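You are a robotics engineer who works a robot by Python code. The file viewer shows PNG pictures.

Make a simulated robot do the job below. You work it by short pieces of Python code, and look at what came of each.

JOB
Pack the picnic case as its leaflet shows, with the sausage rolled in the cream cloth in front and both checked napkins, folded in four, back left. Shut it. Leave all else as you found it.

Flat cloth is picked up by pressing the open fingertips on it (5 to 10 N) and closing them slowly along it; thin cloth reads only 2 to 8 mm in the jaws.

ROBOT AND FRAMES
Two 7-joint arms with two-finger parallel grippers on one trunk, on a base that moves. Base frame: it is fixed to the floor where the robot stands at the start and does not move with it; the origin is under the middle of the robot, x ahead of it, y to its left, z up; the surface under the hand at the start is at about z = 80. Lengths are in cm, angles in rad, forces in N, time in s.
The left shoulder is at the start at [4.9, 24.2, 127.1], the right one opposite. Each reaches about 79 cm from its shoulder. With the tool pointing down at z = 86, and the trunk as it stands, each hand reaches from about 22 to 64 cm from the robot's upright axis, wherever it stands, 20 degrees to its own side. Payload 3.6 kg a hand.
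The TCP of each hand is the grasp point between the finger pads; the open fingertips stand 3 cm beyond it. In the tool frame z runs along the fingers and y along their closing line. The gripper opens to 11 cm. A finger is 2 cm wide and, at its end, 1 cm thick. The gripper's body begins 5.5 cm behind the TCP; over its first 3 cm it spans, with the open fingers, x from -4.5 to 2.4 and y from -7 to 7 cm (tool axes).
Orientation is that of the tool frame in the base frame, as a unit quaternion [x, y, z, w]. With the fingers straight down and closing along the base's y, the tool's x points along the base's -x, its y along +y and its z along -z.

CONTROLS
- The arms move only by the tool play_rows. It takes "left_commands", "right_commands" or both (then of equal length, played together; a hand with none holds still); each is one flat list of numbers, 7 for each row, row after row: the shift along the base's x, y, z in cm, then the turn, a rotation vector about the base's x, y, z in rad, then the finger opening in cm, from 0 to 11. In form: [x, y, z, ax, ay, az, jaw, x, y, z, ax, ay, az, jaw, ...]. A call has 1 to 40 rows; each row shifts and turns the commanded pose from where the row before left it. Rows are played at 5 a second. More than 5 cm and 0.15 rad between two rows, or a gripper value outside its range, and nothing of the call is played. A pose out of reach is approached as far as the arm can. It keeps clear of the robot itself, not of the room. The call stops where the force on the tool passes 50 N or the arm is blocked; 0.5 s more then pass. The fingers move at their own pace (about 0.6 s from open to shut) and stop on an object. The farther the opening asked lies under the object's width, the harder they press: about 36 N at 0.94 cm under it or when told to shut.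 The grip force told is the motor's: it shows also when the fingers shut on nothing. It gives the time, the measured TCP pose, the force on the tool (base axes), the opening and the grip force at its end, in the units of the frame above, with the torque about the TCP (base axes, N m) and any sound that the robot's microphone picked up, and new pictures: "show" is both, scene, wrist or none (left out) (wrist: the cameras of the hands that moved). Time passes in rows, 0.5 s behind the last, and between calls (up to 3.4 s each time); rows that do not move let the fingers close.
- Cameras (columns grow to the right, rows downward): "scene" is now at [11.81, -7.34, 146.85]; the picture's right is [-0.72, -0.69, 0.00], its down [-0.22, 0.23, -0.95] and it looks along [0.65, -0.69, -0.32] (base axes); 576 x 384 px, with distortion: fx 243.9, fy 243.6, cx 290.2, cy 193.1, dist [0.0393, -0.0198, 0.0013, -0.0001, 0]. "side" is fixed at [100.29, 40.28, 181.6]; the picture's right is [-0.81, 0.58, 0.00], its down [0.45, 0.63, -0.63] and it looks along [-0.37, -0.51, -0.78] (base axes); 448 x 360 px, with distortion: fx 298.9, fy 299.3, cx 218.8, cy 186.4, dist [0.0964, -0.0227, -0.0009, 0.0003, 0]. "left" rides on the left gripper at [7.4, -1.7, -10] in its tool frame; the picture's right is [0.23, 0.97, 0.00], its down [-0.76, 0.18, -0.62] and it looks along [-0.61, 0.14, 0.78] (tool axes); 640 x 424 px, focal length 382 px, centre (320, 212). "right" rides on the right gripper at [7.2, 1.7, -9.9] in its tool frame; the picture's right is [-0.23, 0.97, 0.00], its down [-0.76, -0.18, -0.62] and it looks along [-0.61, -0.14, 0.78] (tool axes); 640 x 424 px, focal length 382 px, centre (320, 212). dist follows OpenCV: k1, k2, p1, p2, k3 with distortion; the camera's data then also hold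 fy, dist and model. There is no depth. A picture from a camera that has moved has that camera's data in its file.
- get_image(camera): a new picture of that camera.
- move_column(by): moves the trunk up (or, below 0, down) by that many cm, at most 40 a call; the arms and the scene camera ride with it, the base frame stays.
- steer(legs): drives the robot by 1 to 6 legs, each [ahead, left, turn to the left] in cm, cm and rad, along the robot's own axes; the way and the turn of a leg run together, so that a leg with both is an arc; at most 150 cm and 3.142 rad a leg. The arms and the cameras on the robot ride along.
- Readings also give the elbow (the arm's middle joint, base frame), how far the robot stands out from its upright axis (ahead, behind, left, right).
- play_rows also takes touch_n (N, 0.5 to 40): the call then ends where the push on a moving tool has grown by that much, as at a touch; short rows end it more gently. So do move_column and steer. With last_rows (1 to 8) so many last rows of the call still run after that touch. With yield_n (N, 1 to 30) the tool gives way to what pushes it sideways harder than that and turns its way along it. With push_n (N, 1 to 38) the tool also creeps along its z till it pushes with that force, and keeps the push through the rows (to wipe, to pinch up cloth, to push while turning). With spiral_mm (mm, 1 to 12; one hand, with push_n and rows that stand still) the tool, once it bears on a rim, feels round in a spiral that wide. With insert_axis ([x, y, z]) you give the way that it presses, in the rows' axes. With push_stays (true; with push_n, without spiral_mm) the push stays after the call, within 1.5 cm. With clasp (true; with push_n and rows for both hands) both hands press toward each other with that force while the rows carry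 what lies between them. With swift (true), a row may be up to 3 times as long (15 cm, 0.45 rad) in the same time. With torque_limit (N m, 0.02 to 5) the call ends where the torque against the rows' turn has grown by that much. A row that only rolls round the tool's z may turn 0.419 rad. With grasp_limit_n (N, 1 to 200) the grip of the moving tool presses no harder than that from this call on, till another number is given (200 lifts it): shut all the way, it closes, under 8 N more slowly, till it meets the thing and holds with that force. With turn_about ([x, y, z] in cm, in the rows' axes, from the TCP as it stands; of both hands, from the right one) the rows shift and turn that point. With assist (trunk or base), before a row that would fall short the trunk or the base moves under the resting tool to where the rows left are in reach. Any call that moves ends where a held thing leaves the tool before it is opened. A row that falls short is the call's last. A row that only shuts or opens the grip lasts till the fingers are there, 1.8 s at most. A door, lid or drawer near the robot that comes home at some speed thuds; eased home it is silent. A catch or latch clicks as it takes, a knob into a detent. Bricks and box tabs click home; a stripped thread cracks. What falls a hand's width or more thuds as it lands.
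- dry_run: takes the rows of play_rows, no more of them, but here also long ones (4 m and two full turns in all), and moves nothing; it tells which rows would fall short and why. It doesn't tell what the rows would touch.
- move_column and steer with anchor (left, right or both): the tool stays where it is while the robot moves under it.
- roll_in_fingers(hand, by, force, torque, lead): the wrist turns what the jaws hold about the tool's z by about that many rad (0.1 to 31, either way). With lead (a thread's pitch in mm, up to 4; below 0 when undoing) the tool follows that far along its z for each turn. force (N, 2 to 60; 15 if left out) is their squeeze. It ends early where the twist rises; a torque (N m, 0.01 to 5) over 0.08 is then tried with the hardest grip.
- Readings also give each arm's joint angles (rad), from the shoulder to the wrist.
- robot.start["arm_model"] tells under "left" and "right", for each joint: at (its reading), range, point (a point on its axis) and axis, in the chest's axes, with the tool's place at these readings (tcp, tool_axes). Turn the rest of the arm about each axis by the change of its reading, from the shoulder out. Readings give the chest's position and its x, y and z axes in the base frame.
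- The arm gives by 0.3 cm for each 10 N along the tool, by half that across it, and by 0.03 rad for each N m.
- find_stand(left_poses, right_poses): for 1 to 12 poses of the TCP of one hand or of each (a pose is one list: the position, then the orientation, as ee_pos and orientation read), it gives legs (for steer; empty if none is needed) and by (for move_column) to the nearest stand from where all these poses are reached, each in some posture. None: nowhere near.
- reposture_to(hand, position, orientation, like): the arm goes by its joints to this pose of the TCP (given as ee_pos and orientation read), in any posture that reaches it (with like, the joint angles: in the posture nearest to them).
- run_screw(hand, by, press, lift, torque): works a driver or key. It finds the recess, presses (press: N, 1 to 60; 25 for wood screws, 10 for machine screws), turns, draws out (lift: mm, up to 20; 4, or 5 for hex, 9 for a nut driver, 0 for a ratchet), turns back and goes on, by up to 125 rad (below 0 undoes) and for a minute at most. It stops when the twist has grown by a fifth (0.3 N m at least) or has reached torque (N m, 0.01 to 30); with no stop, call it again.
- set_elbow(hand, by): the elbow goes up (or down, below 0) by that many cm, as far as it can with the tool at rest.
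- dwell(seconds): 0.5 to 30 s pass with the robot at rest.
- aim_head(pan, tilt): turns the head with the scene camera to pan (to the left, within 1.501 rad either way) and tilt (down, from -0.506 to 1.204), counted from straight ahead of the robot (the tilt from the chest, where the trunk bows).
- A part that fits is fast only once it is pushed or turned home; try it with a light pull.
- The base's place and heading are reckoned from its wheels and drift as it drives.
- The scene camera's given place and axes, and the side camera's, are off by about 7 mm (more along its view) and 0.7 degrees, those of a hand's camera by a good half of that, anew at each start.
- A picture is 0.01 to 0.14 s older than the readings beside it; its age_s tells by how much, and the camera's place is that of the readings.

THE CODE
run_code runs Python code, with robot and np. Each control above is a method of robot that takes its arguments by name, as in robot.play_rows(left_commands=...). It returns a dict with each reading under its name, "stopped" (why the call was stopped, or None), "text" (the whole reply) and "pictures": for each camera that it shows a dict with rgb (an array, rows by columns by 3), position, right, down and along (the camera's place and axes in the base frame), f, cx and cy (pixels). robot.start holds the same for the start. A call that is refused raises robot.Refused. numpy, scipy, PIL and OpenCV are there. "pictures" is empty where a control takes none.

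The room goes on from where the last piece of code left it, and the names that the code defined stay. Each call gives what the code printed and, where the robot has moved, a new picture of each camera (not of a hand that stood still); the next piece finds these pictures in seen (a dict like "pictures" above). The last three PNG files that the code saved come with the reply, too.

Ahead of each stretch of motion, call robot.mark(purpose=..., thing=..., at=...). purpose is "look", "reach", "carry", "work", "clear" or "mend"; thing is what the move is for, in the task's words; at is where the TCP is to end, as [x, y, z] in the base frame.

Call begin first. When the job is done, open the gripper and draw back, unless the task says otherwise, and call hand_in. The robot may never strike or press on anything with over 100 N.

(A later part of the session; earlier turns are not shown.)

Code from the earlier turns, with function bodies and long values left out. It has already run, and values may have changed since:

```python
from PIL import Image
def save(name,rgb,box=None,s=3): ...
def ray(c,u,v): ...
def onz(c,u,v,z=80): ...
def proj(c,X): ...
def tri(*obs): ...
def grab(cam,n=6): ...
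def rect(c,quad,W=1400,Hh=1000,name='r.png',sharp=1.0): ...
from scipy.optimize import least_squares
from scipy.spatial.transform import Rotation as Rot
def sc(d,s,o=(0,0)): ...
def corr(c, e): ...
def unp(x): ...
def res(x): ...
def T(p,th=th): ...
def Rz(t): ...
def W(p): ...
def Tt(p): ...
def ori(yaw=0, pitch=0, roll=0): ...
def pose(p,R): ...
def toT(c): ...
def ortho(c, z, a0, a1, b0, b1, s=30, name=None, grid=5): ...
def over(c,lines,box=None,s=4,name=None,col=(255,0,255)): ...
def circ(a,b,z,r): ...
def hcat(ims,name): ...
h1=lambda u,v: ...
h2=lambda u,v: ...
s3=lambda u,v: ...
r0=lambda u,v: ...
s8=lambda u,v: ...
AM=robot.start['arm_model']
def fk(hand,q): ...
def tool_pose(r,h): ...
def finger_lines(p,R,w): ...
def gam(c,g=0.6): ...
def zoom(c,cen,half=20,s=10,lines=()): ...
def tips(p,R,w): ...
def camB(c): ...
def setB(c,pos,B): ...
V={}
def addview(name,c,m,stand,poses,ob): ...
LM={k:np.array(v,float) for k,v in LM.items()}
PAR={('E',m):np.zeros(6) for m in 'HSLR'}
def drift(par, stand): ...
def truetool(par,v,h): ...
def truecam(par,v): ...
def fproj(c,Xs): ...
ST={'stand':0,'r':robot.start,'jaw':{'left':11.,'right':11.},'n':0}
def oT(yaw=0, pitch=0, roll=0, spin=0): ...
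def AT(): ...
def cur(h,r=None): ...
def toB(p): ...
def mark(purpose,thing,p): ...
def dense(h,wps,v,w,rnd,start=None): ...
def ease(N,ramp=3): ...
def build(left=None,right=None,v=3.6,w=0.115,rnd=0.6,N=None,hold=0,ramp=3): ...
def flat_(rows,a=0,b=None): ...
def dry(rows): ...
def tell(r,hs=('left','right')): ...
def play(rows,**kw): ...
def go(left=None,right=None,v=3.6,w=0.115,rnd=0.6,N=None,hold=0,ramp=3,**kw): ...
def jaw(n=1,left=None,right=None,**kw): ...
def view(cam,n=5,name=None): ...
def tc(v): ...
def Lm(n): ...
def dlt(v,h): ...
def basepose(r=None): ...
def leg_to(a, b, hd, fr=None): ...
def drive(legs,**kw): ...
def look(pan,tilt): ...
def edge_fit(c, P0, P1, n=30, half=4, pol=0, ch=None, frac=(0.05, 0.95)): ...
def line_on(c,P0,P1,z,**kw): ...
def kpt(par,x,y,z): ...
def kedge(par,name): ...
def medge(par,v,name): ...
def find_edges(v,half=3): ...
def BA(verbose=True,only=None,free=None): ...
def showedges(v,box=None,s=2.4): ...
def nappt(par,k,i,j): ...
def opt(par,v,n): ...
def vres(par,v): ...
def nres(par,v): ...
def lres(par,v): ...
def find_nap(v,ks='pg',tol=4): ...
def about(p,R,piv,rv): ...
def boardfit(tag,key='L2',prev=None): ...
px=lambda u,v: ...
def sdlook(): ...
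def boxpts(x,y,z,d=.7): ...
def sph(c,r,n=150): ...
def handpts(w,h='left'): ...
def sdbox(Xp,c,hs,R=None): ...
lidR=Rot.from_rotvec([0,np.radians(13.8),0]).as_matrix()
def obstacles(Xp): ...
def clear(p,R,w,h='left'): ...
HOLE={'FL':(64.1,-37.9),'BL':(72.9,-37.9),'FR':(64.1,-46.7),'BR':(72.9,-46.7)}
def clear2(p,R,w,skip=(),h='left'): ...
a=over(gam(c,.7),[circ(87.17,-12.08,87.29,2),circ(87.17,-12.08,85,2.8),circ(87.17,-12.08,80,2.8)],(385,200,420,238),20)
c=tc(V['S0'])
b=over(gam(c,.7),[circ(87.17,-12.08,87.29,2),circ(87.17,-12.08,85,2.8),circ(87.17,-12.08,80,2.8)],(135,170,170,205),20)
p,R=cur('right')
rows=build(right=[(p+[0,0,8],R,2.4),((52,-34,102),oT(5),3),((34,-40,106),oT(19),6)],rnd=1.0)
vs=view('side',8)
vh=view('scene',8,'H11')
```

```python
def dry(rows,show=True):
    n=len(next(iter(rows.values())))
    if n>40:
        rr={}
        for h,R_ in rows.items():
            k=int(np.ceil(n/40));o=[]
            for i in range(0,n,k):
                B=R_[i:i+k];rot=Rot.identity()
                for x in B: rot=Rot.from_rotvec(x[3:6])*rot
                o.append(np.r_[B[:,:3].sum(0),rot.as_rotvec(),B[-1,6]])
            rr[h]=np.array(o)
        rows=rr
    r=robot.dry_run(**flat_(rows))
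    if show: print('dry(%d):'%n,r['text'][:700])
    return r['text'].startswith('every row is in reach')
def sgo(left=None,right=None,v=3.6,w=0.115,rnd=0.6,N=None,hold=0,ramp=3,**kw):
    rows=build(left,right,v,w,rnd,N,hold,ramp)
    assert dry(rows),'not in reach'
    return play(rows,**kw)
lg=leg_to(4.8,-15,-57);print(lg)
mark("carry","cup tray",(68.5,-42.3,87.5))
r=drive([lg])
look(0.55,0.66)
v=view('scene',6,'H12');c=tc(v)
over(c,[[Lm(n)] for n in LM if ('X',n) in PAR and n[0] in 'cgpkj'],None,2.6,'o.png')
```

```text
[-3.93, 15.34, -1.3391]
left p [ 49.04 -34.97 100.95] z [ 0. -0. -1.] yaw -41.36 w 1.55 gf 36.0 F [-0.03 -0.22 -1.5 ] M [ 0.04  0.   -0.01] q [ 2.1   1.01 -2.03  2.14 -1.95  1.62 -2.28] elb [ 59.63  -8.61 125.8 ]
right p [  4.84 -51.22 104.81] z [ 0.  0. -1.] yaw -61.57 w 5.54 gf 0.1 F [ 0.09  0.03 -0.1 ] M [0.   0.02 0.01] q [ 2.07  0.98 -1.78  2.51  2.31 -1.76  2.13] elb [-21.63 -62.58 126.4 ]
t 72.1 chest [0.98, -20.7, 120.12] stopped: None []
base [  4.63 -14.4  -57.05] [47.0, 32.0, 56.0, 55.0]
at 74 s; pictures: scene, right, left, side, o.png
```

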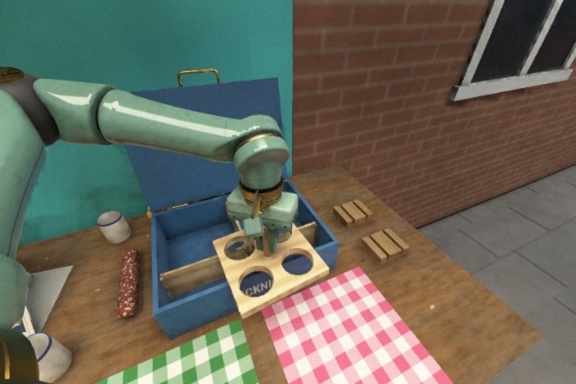

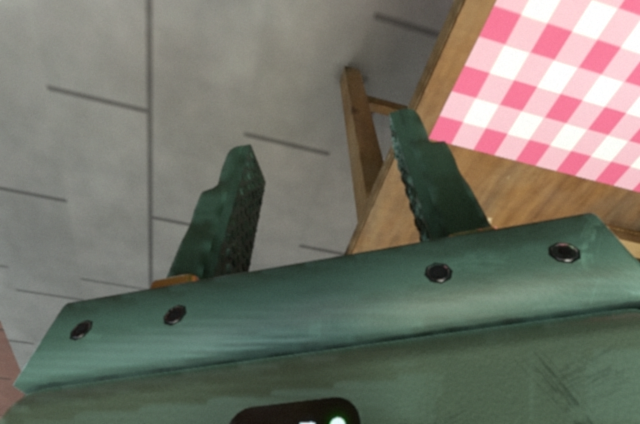

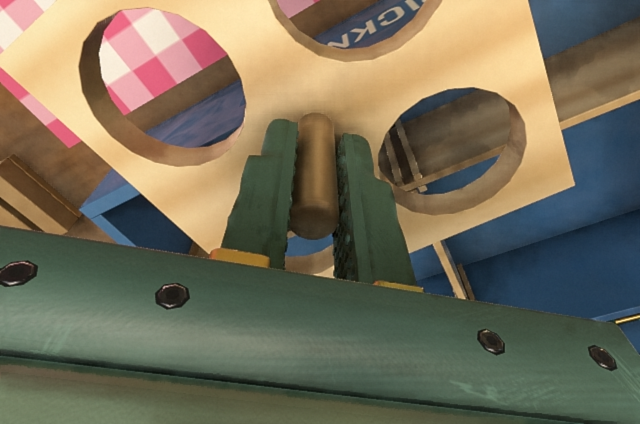

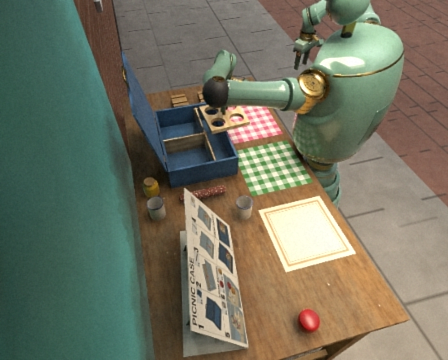

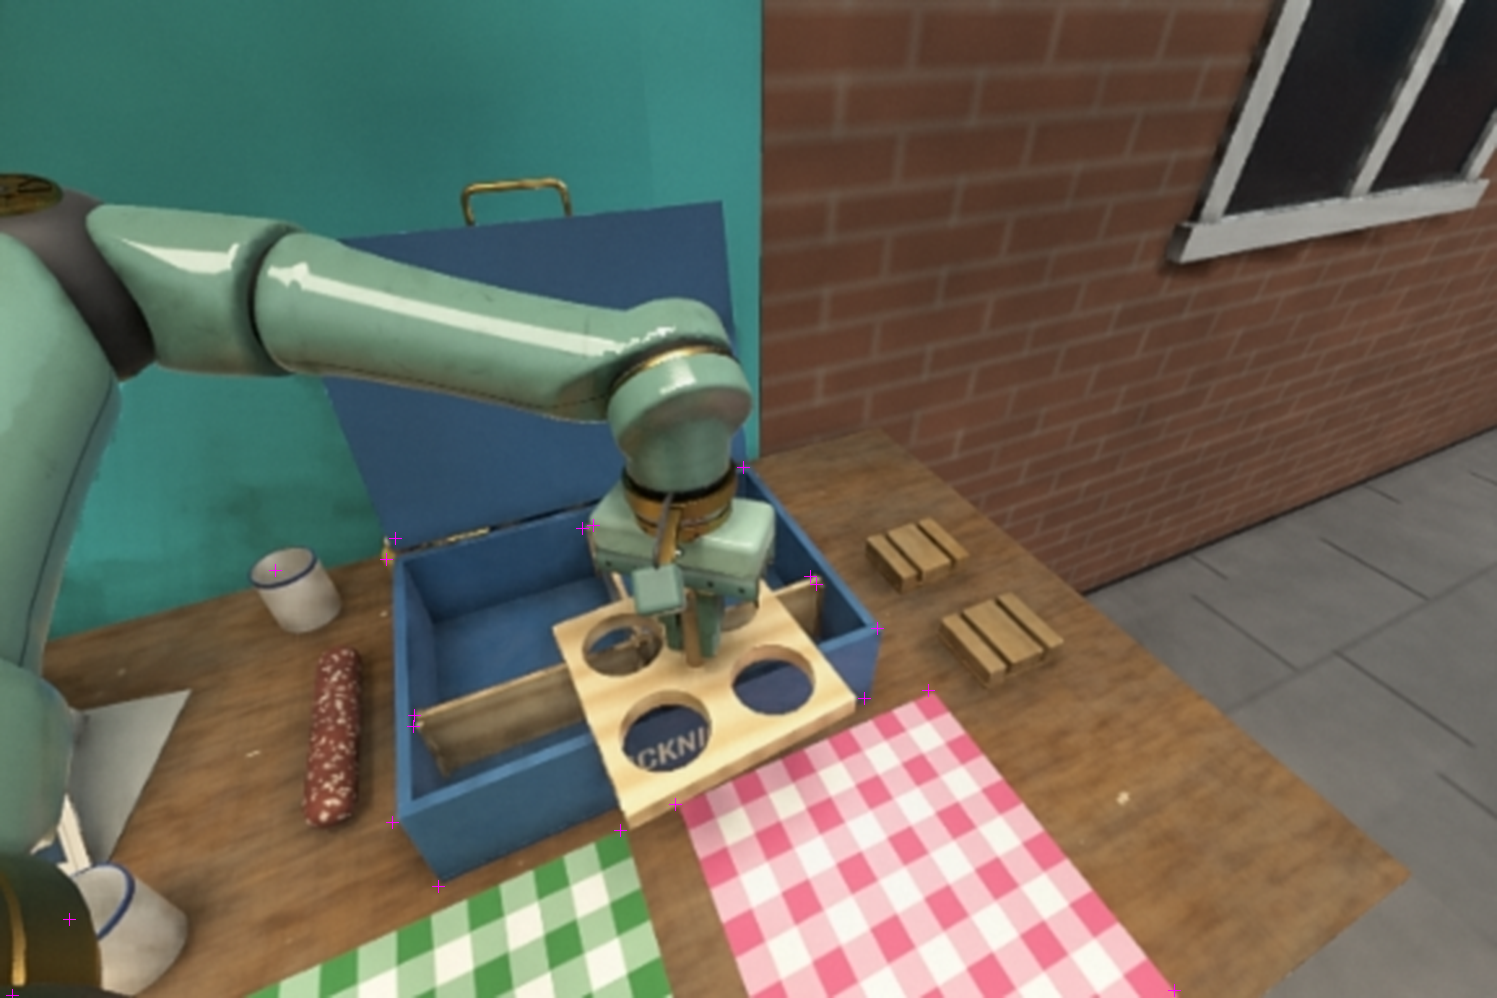

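```python
def reloc(v,name,obs=None,edges=(),ks='pg',extra=()):
    V[name]=v;v['obs']=obs or {};v['edges']=list(edges);fr=[('D',v['stand'])]+list(extra)
    if obs: BA(False,only=[name],free=fr)
    for it in(3,2):
        find_edges(v,it);n=find_nap(v,ks,tol=it);BA(it==2,only=[name],free=fr)
    print(n,'base',np.round(basepose(),2))
reloc(V['H12'],'H12',sc({'kFLt':(398,815),'kFLb':(443,881),'kFRt':(880,627),'pFR':(931,691),'cup2':(284,567)},2.6),[('oF',.65,.95),('iF',.65,.95),('bF',.65,.95),('oL',.05,.95),('iL',.05,.95),('oR',.05,.6),('iR',.05,.6)])
TC=np.array([68.52,-42.3,0])
r=sgo(left=[((64,-41,100.5),oT(-44),0),((TC[0]-.2,TC[1],98.3),oT(-45.0),0)],rnd=1.0,hold=2)
vl=view('left',6,'L13');vh=view('scene',6,'H13')
hcat([over(gam(tc(vl),.8),[],(0,0,640,300),2.5)],'o.png');hcat([over(gam(tc(vh),.8),[],(200,140,360,280),8)],'p.png')
```

```text
cost 7.2
('D', 2) [-0.25  0.15] 0.91
H12  rms 0.77 [] oF:-0.2 iF:-0.0 bF:-0.1 oL:-0.1 iL:-0.1 oR:0.1 iR:-0.1
{'p': 14, 'g': 6} base [  4.55 -14.54 -56.44]
dry(11): left hand would fall short: row 9 (row 9: joint 7 at its end (1 is at the shoulder); short by 0.8 cm and 0.0 rad; another posture of the arm reaches the last pose; with assist the robot looks for a place from which the rows are in reach)
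Traceback (most recent call last):
  File "code53", line 10, in <module>
    r=sgo(left=[((64,-41,100.5),oT(-44),0),((TC[0]-.2,TC[1],98.3),oT(-45.0),0)],rnd=1.0,hold=2)
  File "code52", line 19, in sgo
    assert dry(rows),'not in reach'
           ~~~^^^^^^
AssertionError: not in reach
at 74 s; pictures: scene, side
```

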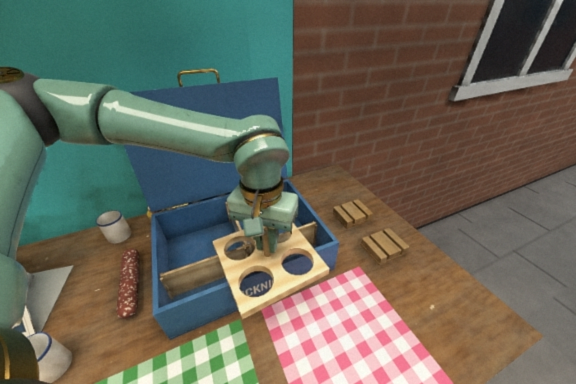

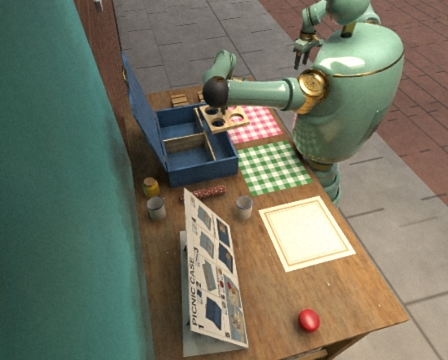

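```python
def chestT(r=None):
    r=r or ST['r'];A,t=AT();return A@np.array(r['chest position'])+t,A@np.array(r['chest axes']).T
def rotm(a,t):
    K=np.array([[0,-a[2],a[1]],[a[2],0,-a[0]],[-a[1],a[0],0]]);return np.eye(3)+np.sin(t)*K+(1-np.cos(t))*K@K
AMn={h:dict(p=np.array(AM[h]['point']),a=np.array(AM[h]['axis'])/np.linalg.norm(AM[h]['axis'],axis=1)[:,None],at=np.array(AM[h]['at']),rg=np.array(AM[h]['range']),tcp=np.array(AM[h]['tcp']),R=Rot.from_matrix(np.array(AM[h]['tool_axes']).T).as_matrix()) for h in('left','right')}
def fk2(h,q):
    m=AMn[h];R=np.eye(3);t=np.zeros(3);pts=[];ax=[]
    for i in range(7):
        p=m['p'][i];pts.append(R@p+t);ax.append(R@m['a'][i]);Ri=rotm(m['a'][i],q[i]-m['at'][i]);t=R@(p-Ri@p)+t;R=R@Ri
    return R@m['tcp']+t,R@m['R'],np.array(pts),np.array(ax)
def ik(h,p,R,q0,ch=None,it=60,null=0.0,clip=True):
    cp,cR=ch or chestT();pc=cR.T@(np.array(p)-cp);Rc=cR.T@R.as_matrix();q=np.array(q0,float);rg=AMn[h]['rg'];mid=rg.mean(1);hw=(rg[:,1]-rg[:,0])/2
    for k in range(it):
        t,M,pts,ax=fk2(h,q);e=np.r_[(pc-t)/25,Rot.from_matrix(Rc@M.T).as_rotvec()]
        J=np.vstack([np.cross(ax,t-pts).T/25,ax.T]);Ji=J.T@np.linalg.inv(J@J.T+1e-3*np.eye(6));dq=Ji@e
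        if null and k<it-8: dq+=(np.eye(7)-Ji@J)@(-null*((q-mid)/hw)**5)
        elif np.linalg.norm(e)<5e-4: break
        q=q+dq*min(1,.3/np.abs(dq).max())
        if clip: q=np.clip(q,rg[:,0],rg[:,1])
    t,M,pts,ax=fk2(h,q);err=np.linalg.norm(pc-t)+20*Rot.from_matrix(Rc@M.T).magnitude()
    return q,err,cR@pts[3]+cp
def ikall(h,p,R,ch=None,n=14,seed=0):
    rg=AMn[h]['rg'];rs=np.random.RandomState(seed);out={}
    for i in range(n):
        q0=np.array([1.8,.6,-1.8,1.2,0,0,0]) if i%2 else np.array([.3,1.2,-.3,1.2,0,0,0]);q0[4:]=rs.uniform(-2.6,2.6,3)
        q,err,el=ik(h,p,R,q0,ch,it=50,null=.6)
        if err<.15:
            mg=np.min(np.delete(np.minimum(q-rg[:,0],rg[:,1]-q),3));key=(int(np.sign(q[5])),int(np.sign(q[6])))
            if key not in out or mg>out[key][0]: out[key]=(round(mg,2),q.round(2).tolist(),el.round(0).tolist())
    return out
cp,cR=chestT();print('shoulder',cR@AMn['left']['p'][1]+cp)
Rj=oT(-70,50)
for nm,p,R in[('tray-45',(68.5,-42.3,88),oT(-45)),('tray+45',(68.5,-42.3,88),oT(45)),('BL-45',(72.9,-37.9,88.5),oT(-45)),('BL+45',(72.9,-37.9,88.5),oT(45)),('cup2',(86.6,-.4,88),oT(0,8)),('cup2 45',(86.6,-.4,88),oT(0,8,0,45)),('cup1',(53.6,8.9,88),oT(45)),('jar',np.array([87.3,-12,84])-2*Rj.apply([0,0,1]),Rj),('jar flip',np.array([87.3,-12,84])-2*Rj.apply([0,0,1]),oT(-70,50,0,180))]:
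    print(nm,ikall('left',p,R))
```

```text
shoulder [ 28.83  -7.15 119.87]
tray-45 {(-1, 1): (np.float64(1.06), [1.26, 0.74, -1.17, 1.07, 1.81, -1.8, 1.05], [57.0, -16.0, 110.0]), (1, 1): (np.float64(0.21), [1.2, -0.19, 1.04, 1.07, 1.52, 2.04, 1.94], [41.0, -32.0, 106.0])}
tray+45 {(-1, 1): (np.float64(0.42), [1.39, 0.76, -1.44, 1.07, 1.91, -1.66, 2.58], [58.0, -16.0, 113.0]), (1, -1): (np.float64(0.81), [1.56, 0.76, -1.76, 1.08, -1.96, 1.5, -1.49], [58.0, -17.0, 116.0])}
BL-45 {(-1, 1): (np.float64(1.05), [1.24, 0.82, -1.11, 1.03, 1.82, -1.81, 0.91], [58.0, -13.0, 111.0]), (1, 1): (np.float64(0.29), [1.33, -0.11, 1.3, 1.02, 1.4, 1.89, 1.86], [45.0, -32.0, 109.0])}
BL+45 {(-1, 1): (np.float64(0.55), [1.34, 0.85, -1.33, 1.03, 1.9, -1.7, 2.45], [59.0, -13.0, 112.0]), (1, -1): (np.float64(0.83), [1.55, 0.85, -1.74, 1.03, -1.95, 1.51, -1.64], [59.0, -14.0, 116.0])}
cup2 {(1, 1): (np.float64(0.91), [1.26, 0.65, 1.62, 0.85, 1.56, 1.66, 2.09], [58.0, -13.0, 110.0]), (-1, 1): (np.float64(1.05), [0.36, 1.07, 0.34, 0.85, 1.37, -1.81, 0.78], [55.0, 3.0, 107.0])}
cup2 45 {(-1, 1): (np.float64(1.2), [0.29, 1.25, -0.0, 0.85, 1.66, -1.6, 1.57], [56.0, 6.0, 110.0]), (1, -1): (np.float64(0.64), [1.04, 1.46, -1.34, 0.85, -1.73, 1.26, -2.36], [57.0, 5.0, 117.0]), (1, 1): (np.float64(0.12), [1.26, 0.65, 1.61, 0.85, 1.56, 1.67, 2.88], [58.0, -13.0, 110.0])}
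cup1 {(-1, 1): (np.float64(0.37), [0.28, 2.2, -1.62, 2.21, 1.46, -0.12, 1.91], [50.0, 10.0, 136.0]), (1, 1): (np.float64(0.52), [1.57, 0.52, 2.05, 2.21, 1.45, 1.57, 1.65], [58.0, -19.0, 115.0]), (1, -1): (np.float64(0.37), [0.26, 2.2, -1.61, 2.21, -1.75, 0.1, -1.27], [50.0, 10.0, 136.0]), (-1, -1): (np.float64(0.54), [1.44, 0.45, 2.03, 2.21, -0.64, -1.75, -0.44], [56.0, -20.0, 112.0])}
jar {(1, 1): (np.float64(1.31), [0.29, 1.25, -0.46, 0.69, -0.83, 1.04, 1.28], [56.0, 5.0, 109.0]), (-1, -1): (np.float64(1.18), [0.41, 0.84, 0.74, 0.69, 1.68, -1.56, -0.96], [53.0, 0.0, 102.0])}
jar flip {(-1, 1): (np.float64(0.84), [0.34, 0.9, 0.59, 0.69, 1.83, -1.47, 2.16], [53.0, 2.0, 103.0]), (1, -1): (np.float64(1.21), [0.22, 1.16, -0.12, 0.69, -1.18, 1.12, -1.79], [55.0, 5.0, 107.0])}
at 74 s; pictures: none, as the robot has not moved
```

```python
r=sgo(left=[((61,-40,101),oT(35),0),((64.5,-41.5,100.3),oT(44),0),((TC[0]-.2,TC[1],98.4),oT(45.0),0)],rnd=.8,hold=2)
vl=view('left',6,'L13');vh=view('scene',6,'H13')
hcat([over(gam(tc(vl),.8),[],(0,0,640,300),2.5)],'o.png');hcat([over(gam(tc(vh),.8),[],(200,140,360,280),8)],'p.png')
```

```text
dry(19): every row is in reach
left p [ 68.28 -42.31  98.35] z [-0. -0. -1.] yaw 44.77 w 1.55 gf 36.2 F [-0.09 -0.03 -1.6 ] M [ 0.02 -0.02  0.  ] q [ 1.85  0.8  -1.92  1.2  -1.88  1.65 -1.52] elb [ 58.91 -15.29 122.3 ]
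t 77.7 chest [1.0, -20.67, 120.12] stopped: None ['left_mean force: [0.18, -0.33, -1.71]', 'right_mean force: [0.05, 0.04, 0.01]', "left joints allow a turn about the tool's z of: [1.396, -4.887]"]
at 78 s; pictures: scene, left, side, o.png, p.png
```

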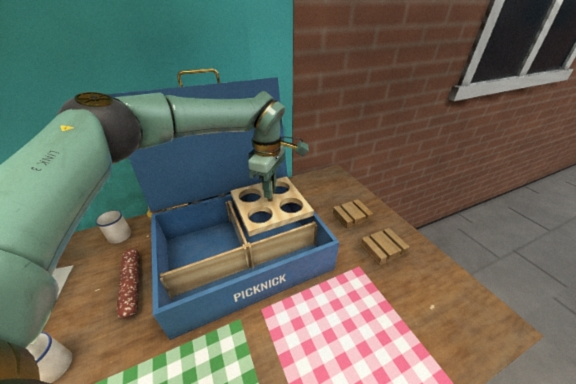

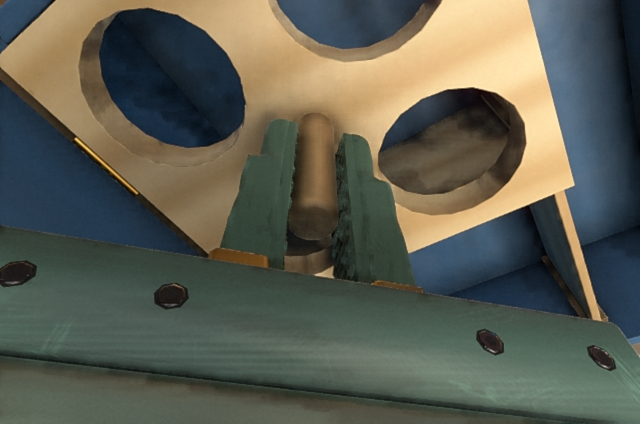

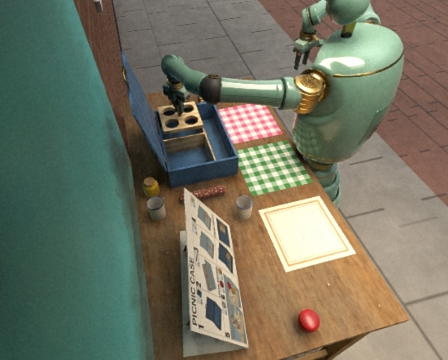

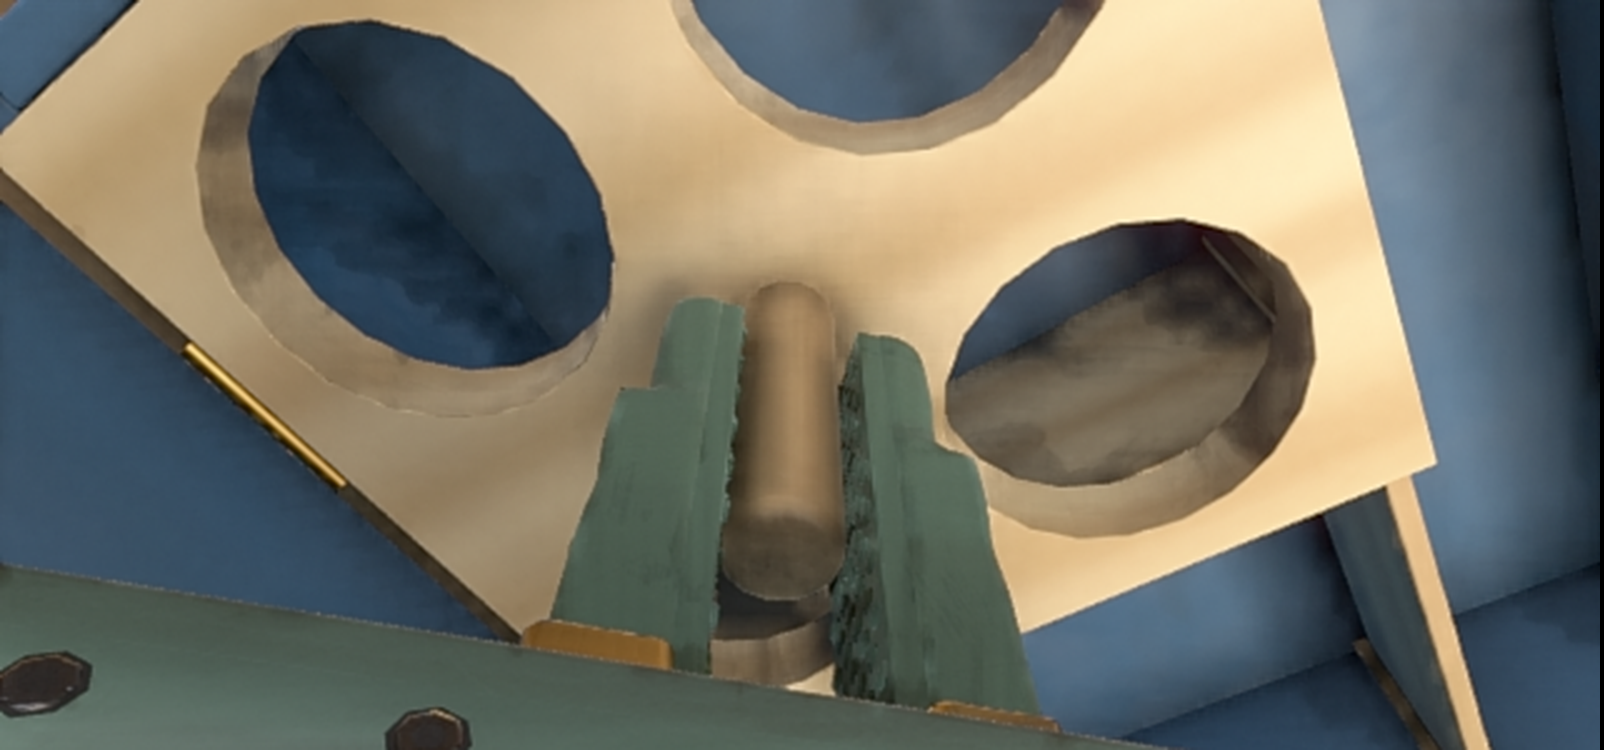

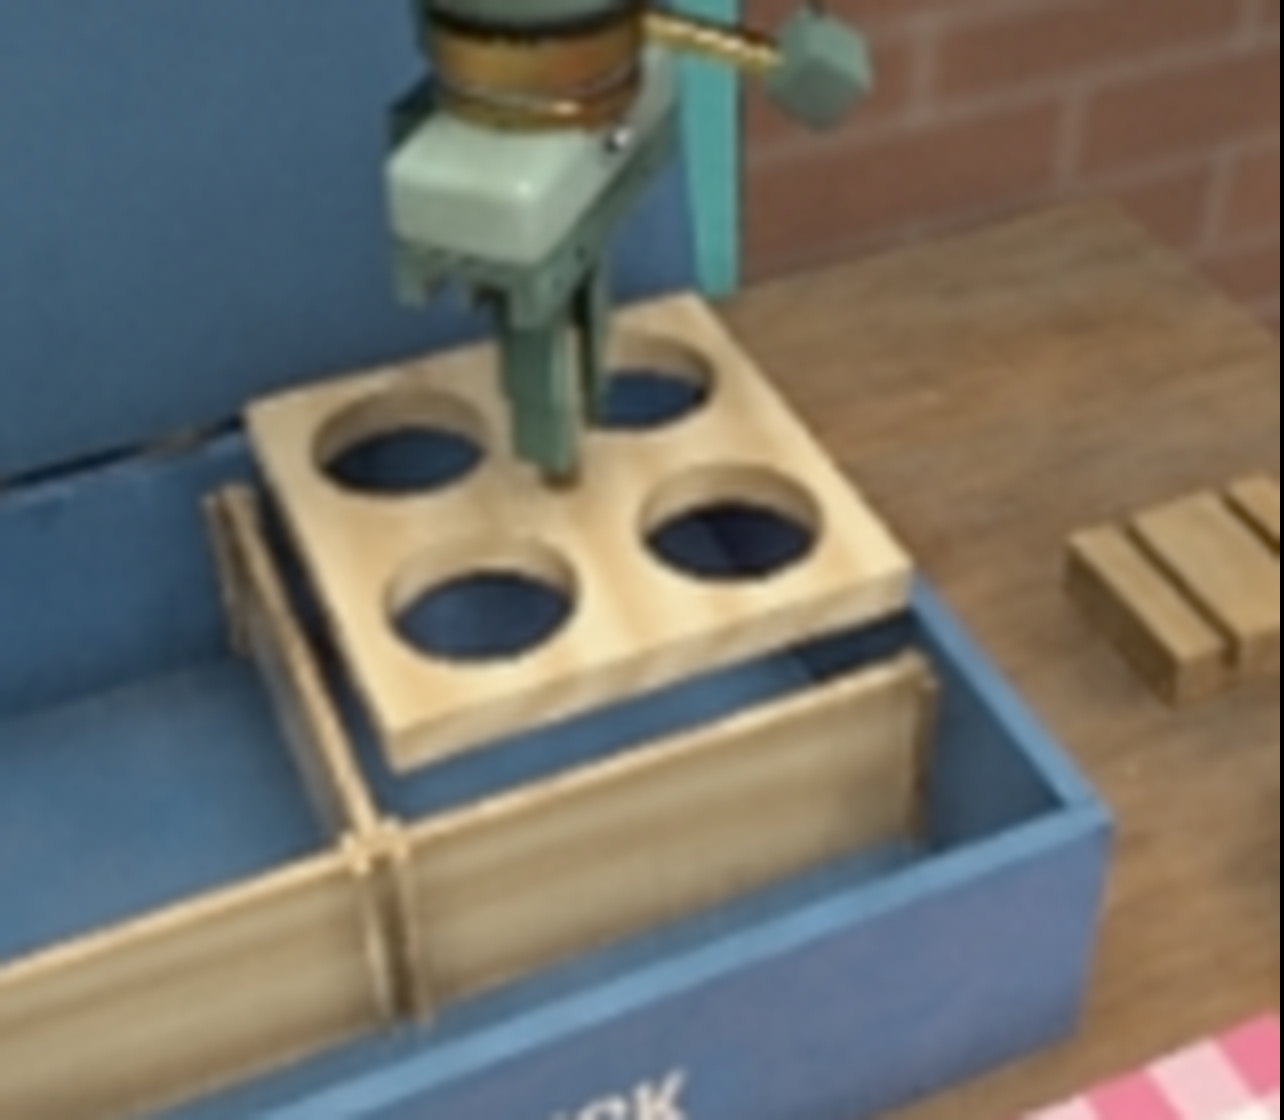

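```python
_medge=medge
def medge(par,v,name):
    if name[0]=='seg': return np.array(name[1],float),np.array(name[2],float)
    return _medge(par,v,name)
vh=V['H13'];vl=V['L13']
reloc(vh,'H13',None,[('oF',.05,.95),('iF',.05,.95),('bF',.05,.95),('oL',.05,.95),('iL',.05,.95),('oR',.03,.25),('iR',.03,.25),('fB',.65,.95)])
vl['edges']=[(('seg',(60,-32.12,89.37),(77,-32.15,89.37)),.1,.7),(('seg',(60,-32.68,89.37),(77,-32.71,89.37)),.1,.7),('fB',.35,.45),('fB',.7,.9),('fR',.75,.95),('iR',.85,.96)]
tid=('T',vl['poses']['left'][0]);PAR[tid]=np.zeros(6)
Image.fromarray(showedges(vl,(0,0,640,340))).save('o.png')
c=tc(vh);p,R=cur('left');zt=p[2]-4.8
cn=np.array([onz(c,200+u/8,140+v/8,zt) for u,v in((247,406),(692,291),(912,566),(393,737))]);print(cn,cn.mean(0))
c=tc(vl);print(onz(c,1436/2.5,463/2.5,zt),onz(c,-5/2.5,160/2.5,zt),onz(c,1320/2.5,0,zt),onz(c,1025/2.5,633/2.5,zt),onz(c,520/2.5,640/2.5,zt))
```

```text
cost 2.2
('D', 2) [-0.21  0.14] 0.92
H13  oF:-0.1 iF:0.0 bF:-0.1 oL:-0.1 iL:-0.0 oR:0.2 iR:-0.1 fB:-0.2
{'p': 14, 'g': 6} base [  4.58 -14.55 -56.44]
[[ 76.69 -33.6   93.55]
 [ 76.72 -51.31  93.55]
 [ 58.92 -51.17  93.55]
 [ 58.8  -33.47  93.55]] [ 67.78 -42.39  93.55]
[ 59.62 -33.54  93.55] [ 77.05 -50.94  93.55] [ 59.57 -42.53  93.55] [ 67.9  -33.51  93.55] [ 77.27 -39.11  93.55]
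at 78 s; pictures: o.png
```

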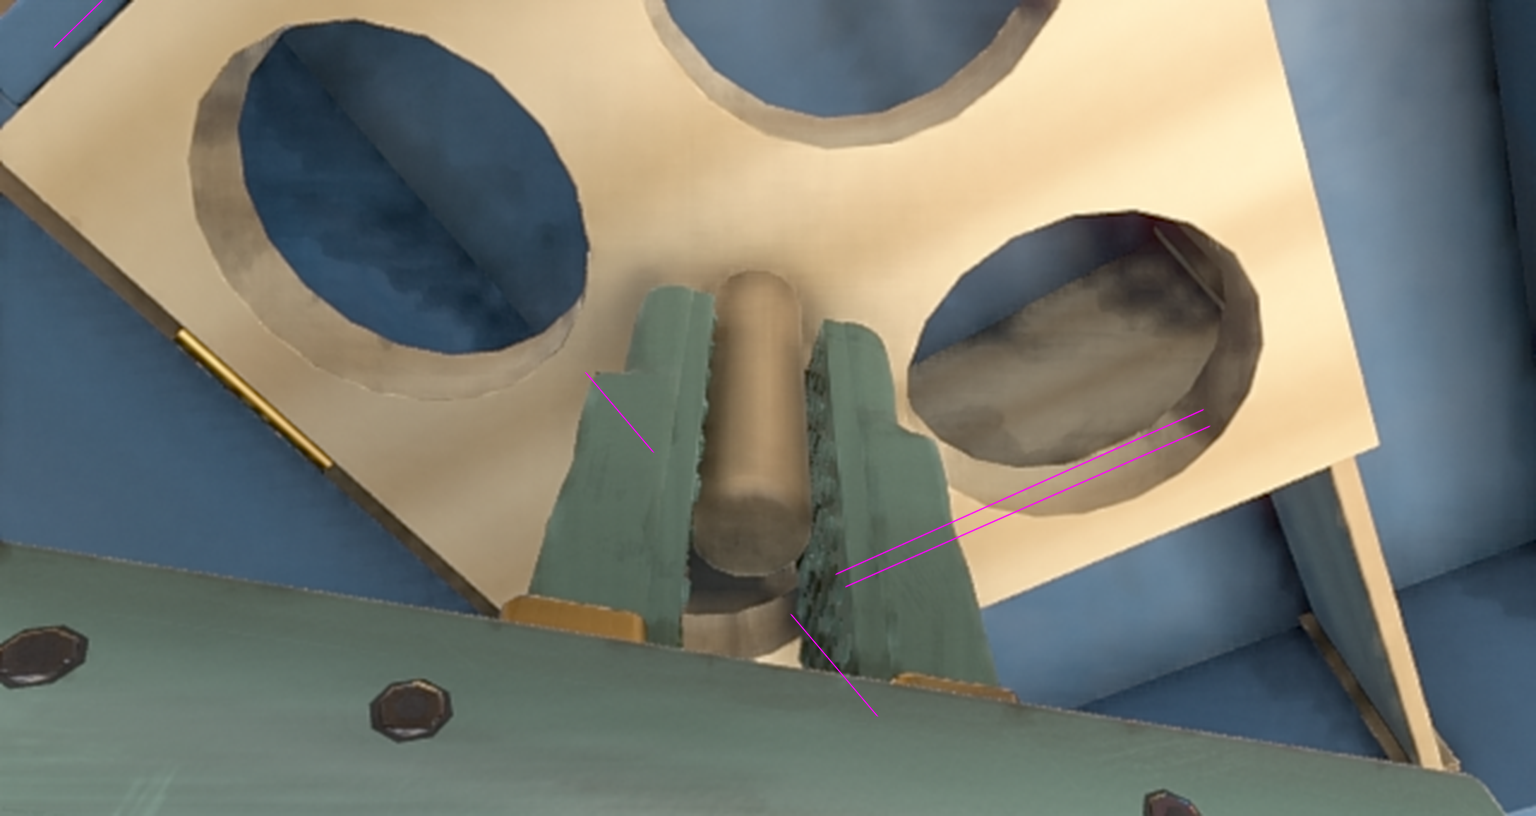

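```python
vl['edges']=[(('seg',(58.40,-32.4,89.37),(58.40,-13.4,89.37)),.2,.85),(('seg',(58.98,-32.4,89.37),(58.98,-13.4,89.37)),.2,.85),('fL',.33,.6),('fL',.05,.18),('fB',.12,.24),('iR',.88,.95),('oR',.86,.9),(('seg',(59,-32.68,80.8),(78,-32.7,80.8)),.1,.35)]
for it in(9,5,3): find_edges(vl,it);BA(it==3,only=['L13'],free=[tid])
Image.fromarray(showedges(vl,(0,0,640,340))).save('o.png')
p,R,_=truetool(PAR,vl,'left');zt=p[2]-4.8;print(p)
c=tc(vh);cn=np.array([onz(c,200+u/8,140+v/8,zt) for u,v in((247,406),(692,291),(912,566),(393,737))]);print(cn,cn.mean(0))
c=tc(vl);print(onz(c,1436/2.5,463/2.5,zt),onz(c,-5/2.5,160/2.5,zt),onz(c,1320/2.5,0,zt),onz(c,1025/2.5,633/2.5,zt),onz(c,520/2.5,640/2.5,zt))
```

```text
cost 9.9
('T', 'l2_77.7') [-0.51 -0.13  0.21] [-0.42  0.11 -0.29]
L13  brd:-0.1 brd:0.1 fL:-0.3 fL:-0.1 fB:0.1 iR:-0.2 brd:1.0
[ 67.81 -42.45  98.56]
[[ 76.4  -33.56  93.76]
 [ 76.43 -51.18  93.76]
 [ 58.71 -51.04  93.76]
 [ 58.6  -33.43  93.76]] [ 67.53 -42.3   93.76]
[ 59.16 -33.71  93.76] [ 76.53 -51.16  93.76] [ 59.05 -42.64  93.76] [ 67.42 -33.74  93.76] [ 76.74 -39.34  93.76]
at 78 s; pictures: o.png
```

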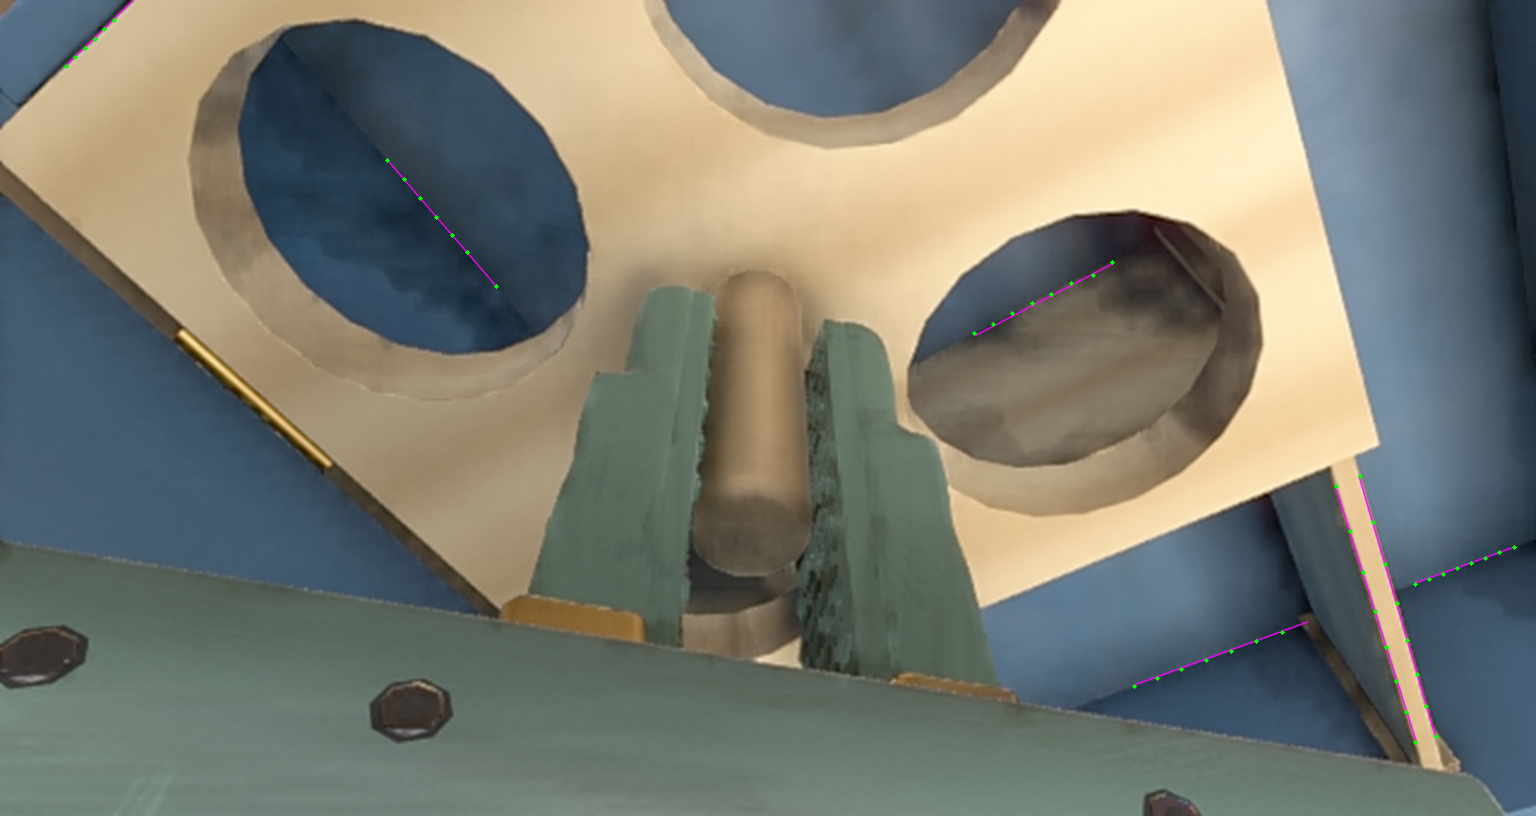

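```python
p,R=cur('left');R1_=Rz(np.radians(.25))*R
q=p+[0.72,0.1,0]
r=go(left=[(q+[0,0,0.1],R1_,0),(q+[0,0,-11.6],R1_,0)],v=.48,rnd=0,ramp=1.5,touch_n=4)
```

```text
left p [ 69.09 -42.26  87.44] z [ 0.  0. -1.] yaw 45.35 w 1.55 gf 36.4 F [ 0.32  0.01 -0.2 ] M [ 0.03 -0.03 -0.01] q [ 1.6   0.74 -1.88  1.03 -1.85  1.43 -1.49] elb [ 58.29 -17.26 116.38]
t 83.7 chest [0.98, -20.66, 120.11] stopped: stopped in row 27 (left hand): the force on the tool changed by as much as was asked; the commanded pose now lies on the row's line, as far along as the tool got ["left joints allow a turn about the tool's z of: [1.396, -4.538]", "stopped in row 27 (left hand): the force on the tool changed by as much as was asked; the commanded pose now lies on the row's line, as far along as the tool got"]
at 84 s; pictures: scene, left, side
```

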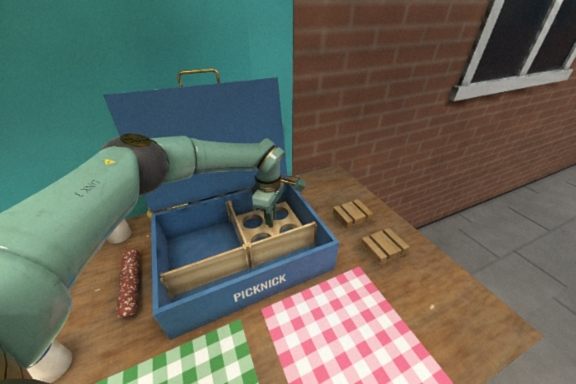

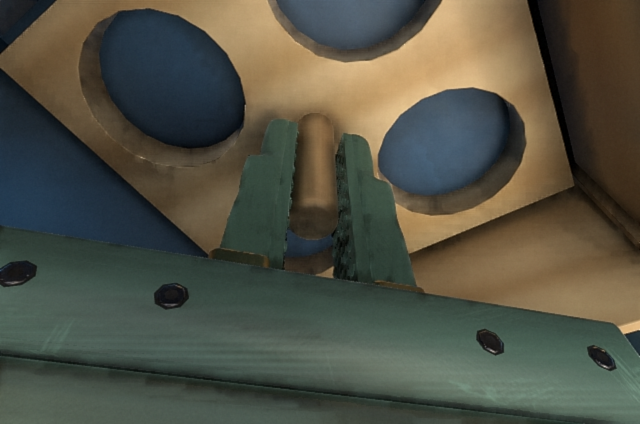

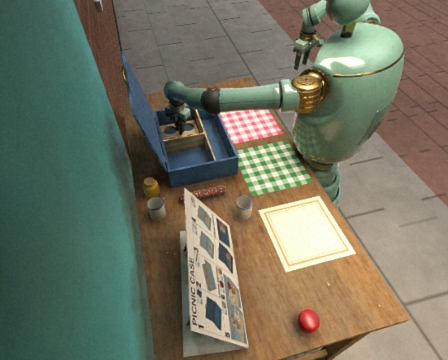

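```python
def fit_circle(c,cen,z,r,half=5,n=48,pol=0,ch=None,arc=(0,360),it=2):
    cen=np.array(cen[:2],float)
    for _ in range(it):
        pts=[]
        for t in np.radians(np.linspace(*arc,n,endpoint=False)):
            P0=np.r_[cen+r*np.array([np.cos(t),np.sin(t)]),z];tg=np.array([-np.sin(t),np.cos(t),0])*.1
            e=edge_fit(c,P0,P0+tg,n=1,half=half,frac=(0,0),pol=pol,ch=ch)
            if len(e): pts.append(onz(c,*e[0],z)[:2])
        pts=np.array(pts)
        s=least_squares(lambda x:(np.linalg.norm(pts-x[:2],axis=1)-x[2])/.03,np.r_[cen,r],loss='cauchy');cen,r=s.x[:2],s.x[2];half=max(2.5,half/2)
    return cen,r,int((np.abs(s.fun)<2).sum())
vl=view('left',6);c=tc(vl);p,R=cur('left');TRAYP=(p,R);zt=p[2]-4.8
for nm,(sa,sb) in{'BR':(1,-1),'FL':(-1,1),'FR':(-1,-1)}.items(): print(nm,fit_circle(c,p[:2]+4.4*np.array([sa,sb]),zt,3.2))
print(onz(c,574.4,185.5,zt),fit_circle(c,p[:2],zt,.78,arc=(-120,30),half=3))
mark("clear","cup tray",p+[0,0,8])
r=jaw(left=3.2)
g=Lm('cup1').copy();print(g)
mark("reach","cup",(g[0],g[1],88))
r=sgo(left=[(p+[0,0,8],R,3.4),((63,-25,99),None,6),((55,4,98),None,8.2),((g[0]+.3,g[1],95),oT(45),8.2)],rnd=1.0)
v=view('left',6,'L14');c=tc(v)
over(gam(c,.8),[circ(g[0],g[1],87.6,3.05),circ(g[0],g[1],80,3.05)],(100,0,540,280),3,'o.png')
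```

```text
BR (array([ 73.52, -46.53]), np.float64(3.2050552711638107), 45)
FL (array([ 64.79, -37.9 ]), np.float64(3.202228673813963), 44)
FR (array([ 64.83, -46.6 ]), np.float64(3.1912824626929113), 18)
[ 60.34 -33.51  82.64] (array([ 69.16, -42.4 ]), np.float64(0.6059023761715944), 42)
left p [ 69.04 -42.25  87.48] z [ 0.  0. -1.] yaw 45.35 w 3.24 gf 0.1 F [0.28 0.1  0.2 ] M [-0.    0.04  0.  ] q [ 1.6   0.74 -1.88  1.04 -1.85  1.43 -1.49] elb [ 58.29 -17.26 116.38]
t 84.4 chest [0.99, -20.67, 120.12] stopped: None ['left_mean force: [0.21, 0.04, 0.0]', 'right_mean force: [0.12, 0.1, -0.03]', "left joints allow a turn about the tool's z of: [1.396, -4.538]"]
[53.54  8.87 87.63]
dry(20): every row is in reach
left p [53.83  8.99 94.97] z [ 0.  0. -1.] yaw 45.24 w 8.14 gf 0.0 F [ 0.13 -0.06 -0.1 ] M [0.02 0.02 0.  ] q [ 1.41  2.56 -1.78  2.28 -2.    1.33 -2.04] elb [ 31.99  23.35 126.49]
t 88.8 chest [1.02, -20.61, 120.16] stopped: None ["left joints allow a turn about the tool's z of: [1.047, -5.061]"]
at 89 s; pictures: scene, left, side, o.png
```

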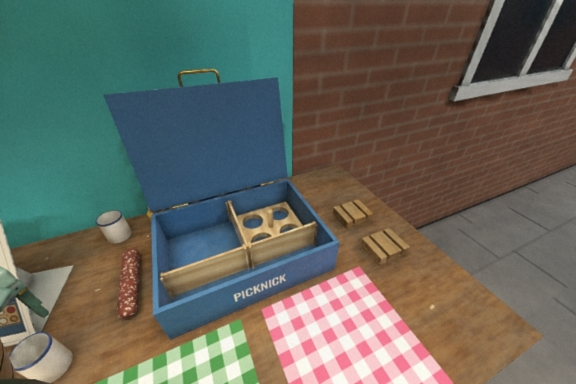

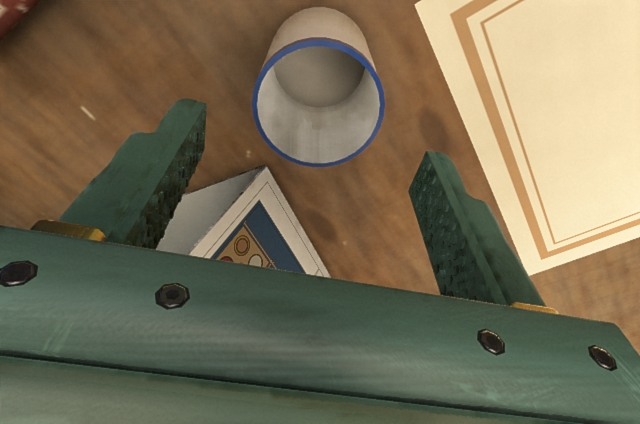

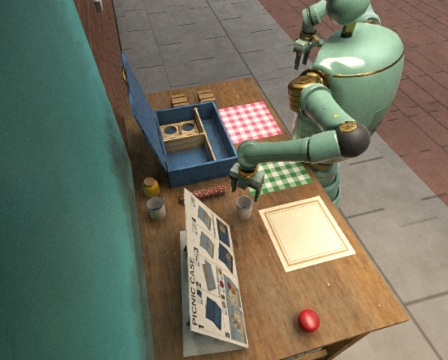

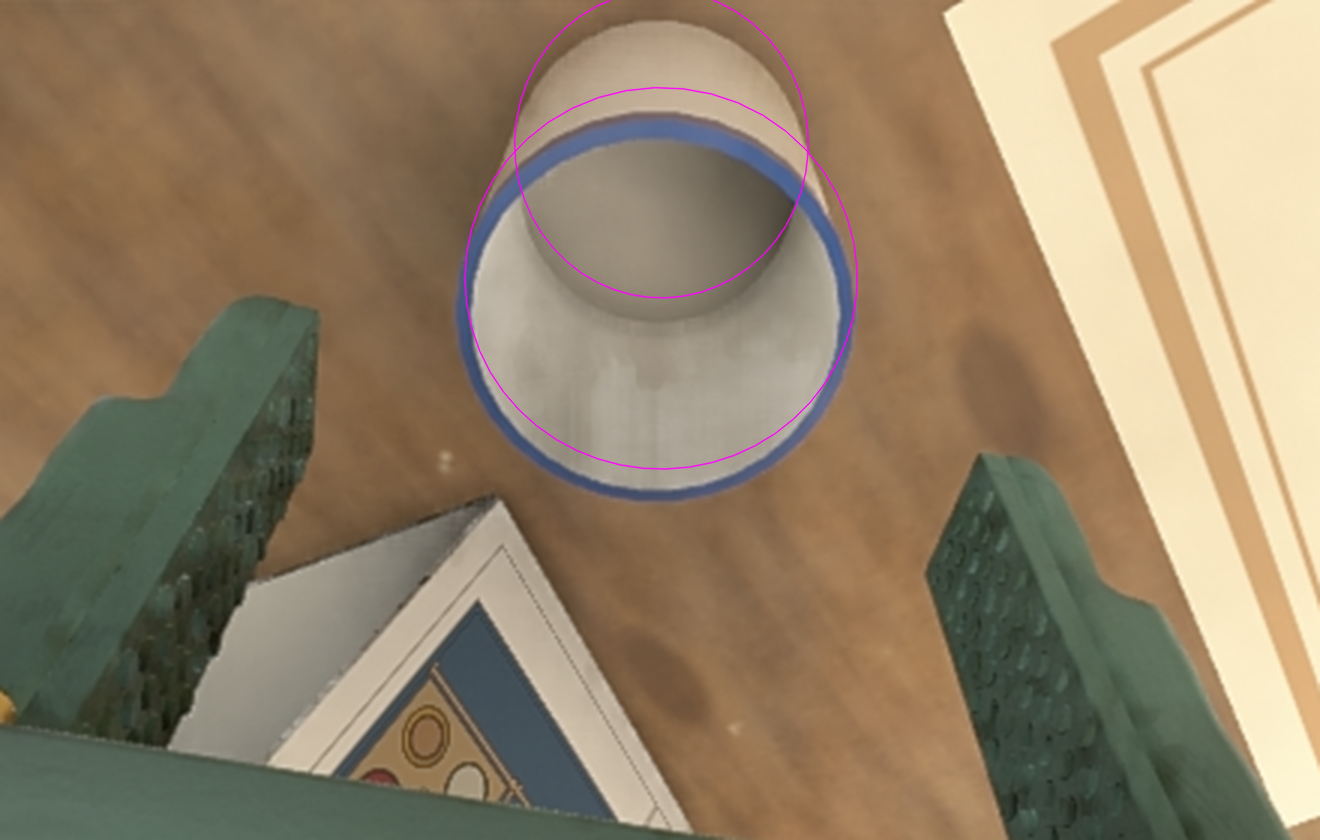

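```python
HT={'BR':np.array([73.52,-46.53]),'FL':np.array([64.79,-37.9]),'FR':np.array([64.83,-46.6]),'BL':np.array([73.48,-37.83])}
c=tc(V['L14'])
c0_=onz(c,100+655/3,316/3,87.5)
for z in(87.3,87.6): print(z,fit_circle(c,c0_,z,2.8,half=4))
cen,rr,_=fit_circle(c,c0_,87.5,2.8,half=4)
print('outer',fit_circle(c,cen,87.5,3.1,half=2,arc=(-30,120)),'bottom',fit_circle(c,cen,80.1,2.9,half=4,arc=(160,290)))
print(onz(c,100+943/3,13/3,80),Lm('cFR'),onz(c,532,275,80),Lm('cFL'))
```

```text
87.3 (array([53.69,  9.07]), np.float64(2.803426371570483), 20)
87.6 (array([53.91,  9.29]), np.float64(2.9178078539275427), 48)
outer (array([53.93,  9.33]), np.float64(3.1589734938412533), 48) bottom (array([53.87,  9.07]), np.float64(2.8791532736507515), 32)
[47.5   9.47 80.  ] [47.18  9.2  79.97] [47.06 36.84 80.  ] [47.22 36.1  79.97]
at 89 s; pictures: none, as the robot has not moved
```

```python
cen,rr,n=fit_circle(c,onz(c,100+655/3,316/3,88.0),88.0,2.85,half=3);print(cen,rr,n)
r=sgo(left=[((*cen,92),oT(45),8.0),((*cen,88.2),oT(45),7.6)],v=2.5)
r=jaw(left=0,grasp_limit_n=16)
CG=cur('left')
v=view('left',6,'L15');c=tc(v);p,R=CG
cg,rr,n=fit_circle(c,cen,88.0,2.85,half=5,arc=(130,320));print(cg,rr,n,cg-p[:2])
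over(gam(c,.8),[circ(*cg,88.0,rr)],(100,0,540,280),3,'o.png')
```

```text
[53.71  8.95] 2.9837995807208144 32
dry(4): every row is in reach
left p [53.72  8.91 88.18] z [ 0.  0. -1.] yaw 44.52 w 7.56 gf 0.1 F [ 0.07 -0.19  0.2 ] M [0.03 0.01 0.  ] q [ 1.4   2.42 -2.02  2.21 -2.08  1.07 -1.86] elb [ 35.91  22.88 125.21]
t 90.2 chest [1.0, -20.59, 120.21] stopped: None ["left joints allow a turn about the tool's z of: [1.396, -5.061]"]
left p [53.81  8.93 88.17] z [-0.  0. -1.] yaw 44.52 w 6.05 gf 14.1 F [-0.27 -0.42  1.  ] M [0.02 0.04 0.01] q [ 1.4   2.42 -2.02  2.21 -2.08  1.07 -1.86] elb [ 35.98  22.93 125.29]
t 92.1 chest [0.99, -20.6, 120.21] stopped: None ['left_mean force: [-0.21, 0.09, 0.48]', 'right_mean force: [0.13, 0.22, -0.05]', "left joints allow a turn about the tool's z of: [1.396, -5.061]"]
[53.73  9.11] 2.9994154510716946 33 [-0.08  0.18]
at 92 s; pictures: scene, left, side, o.png
```

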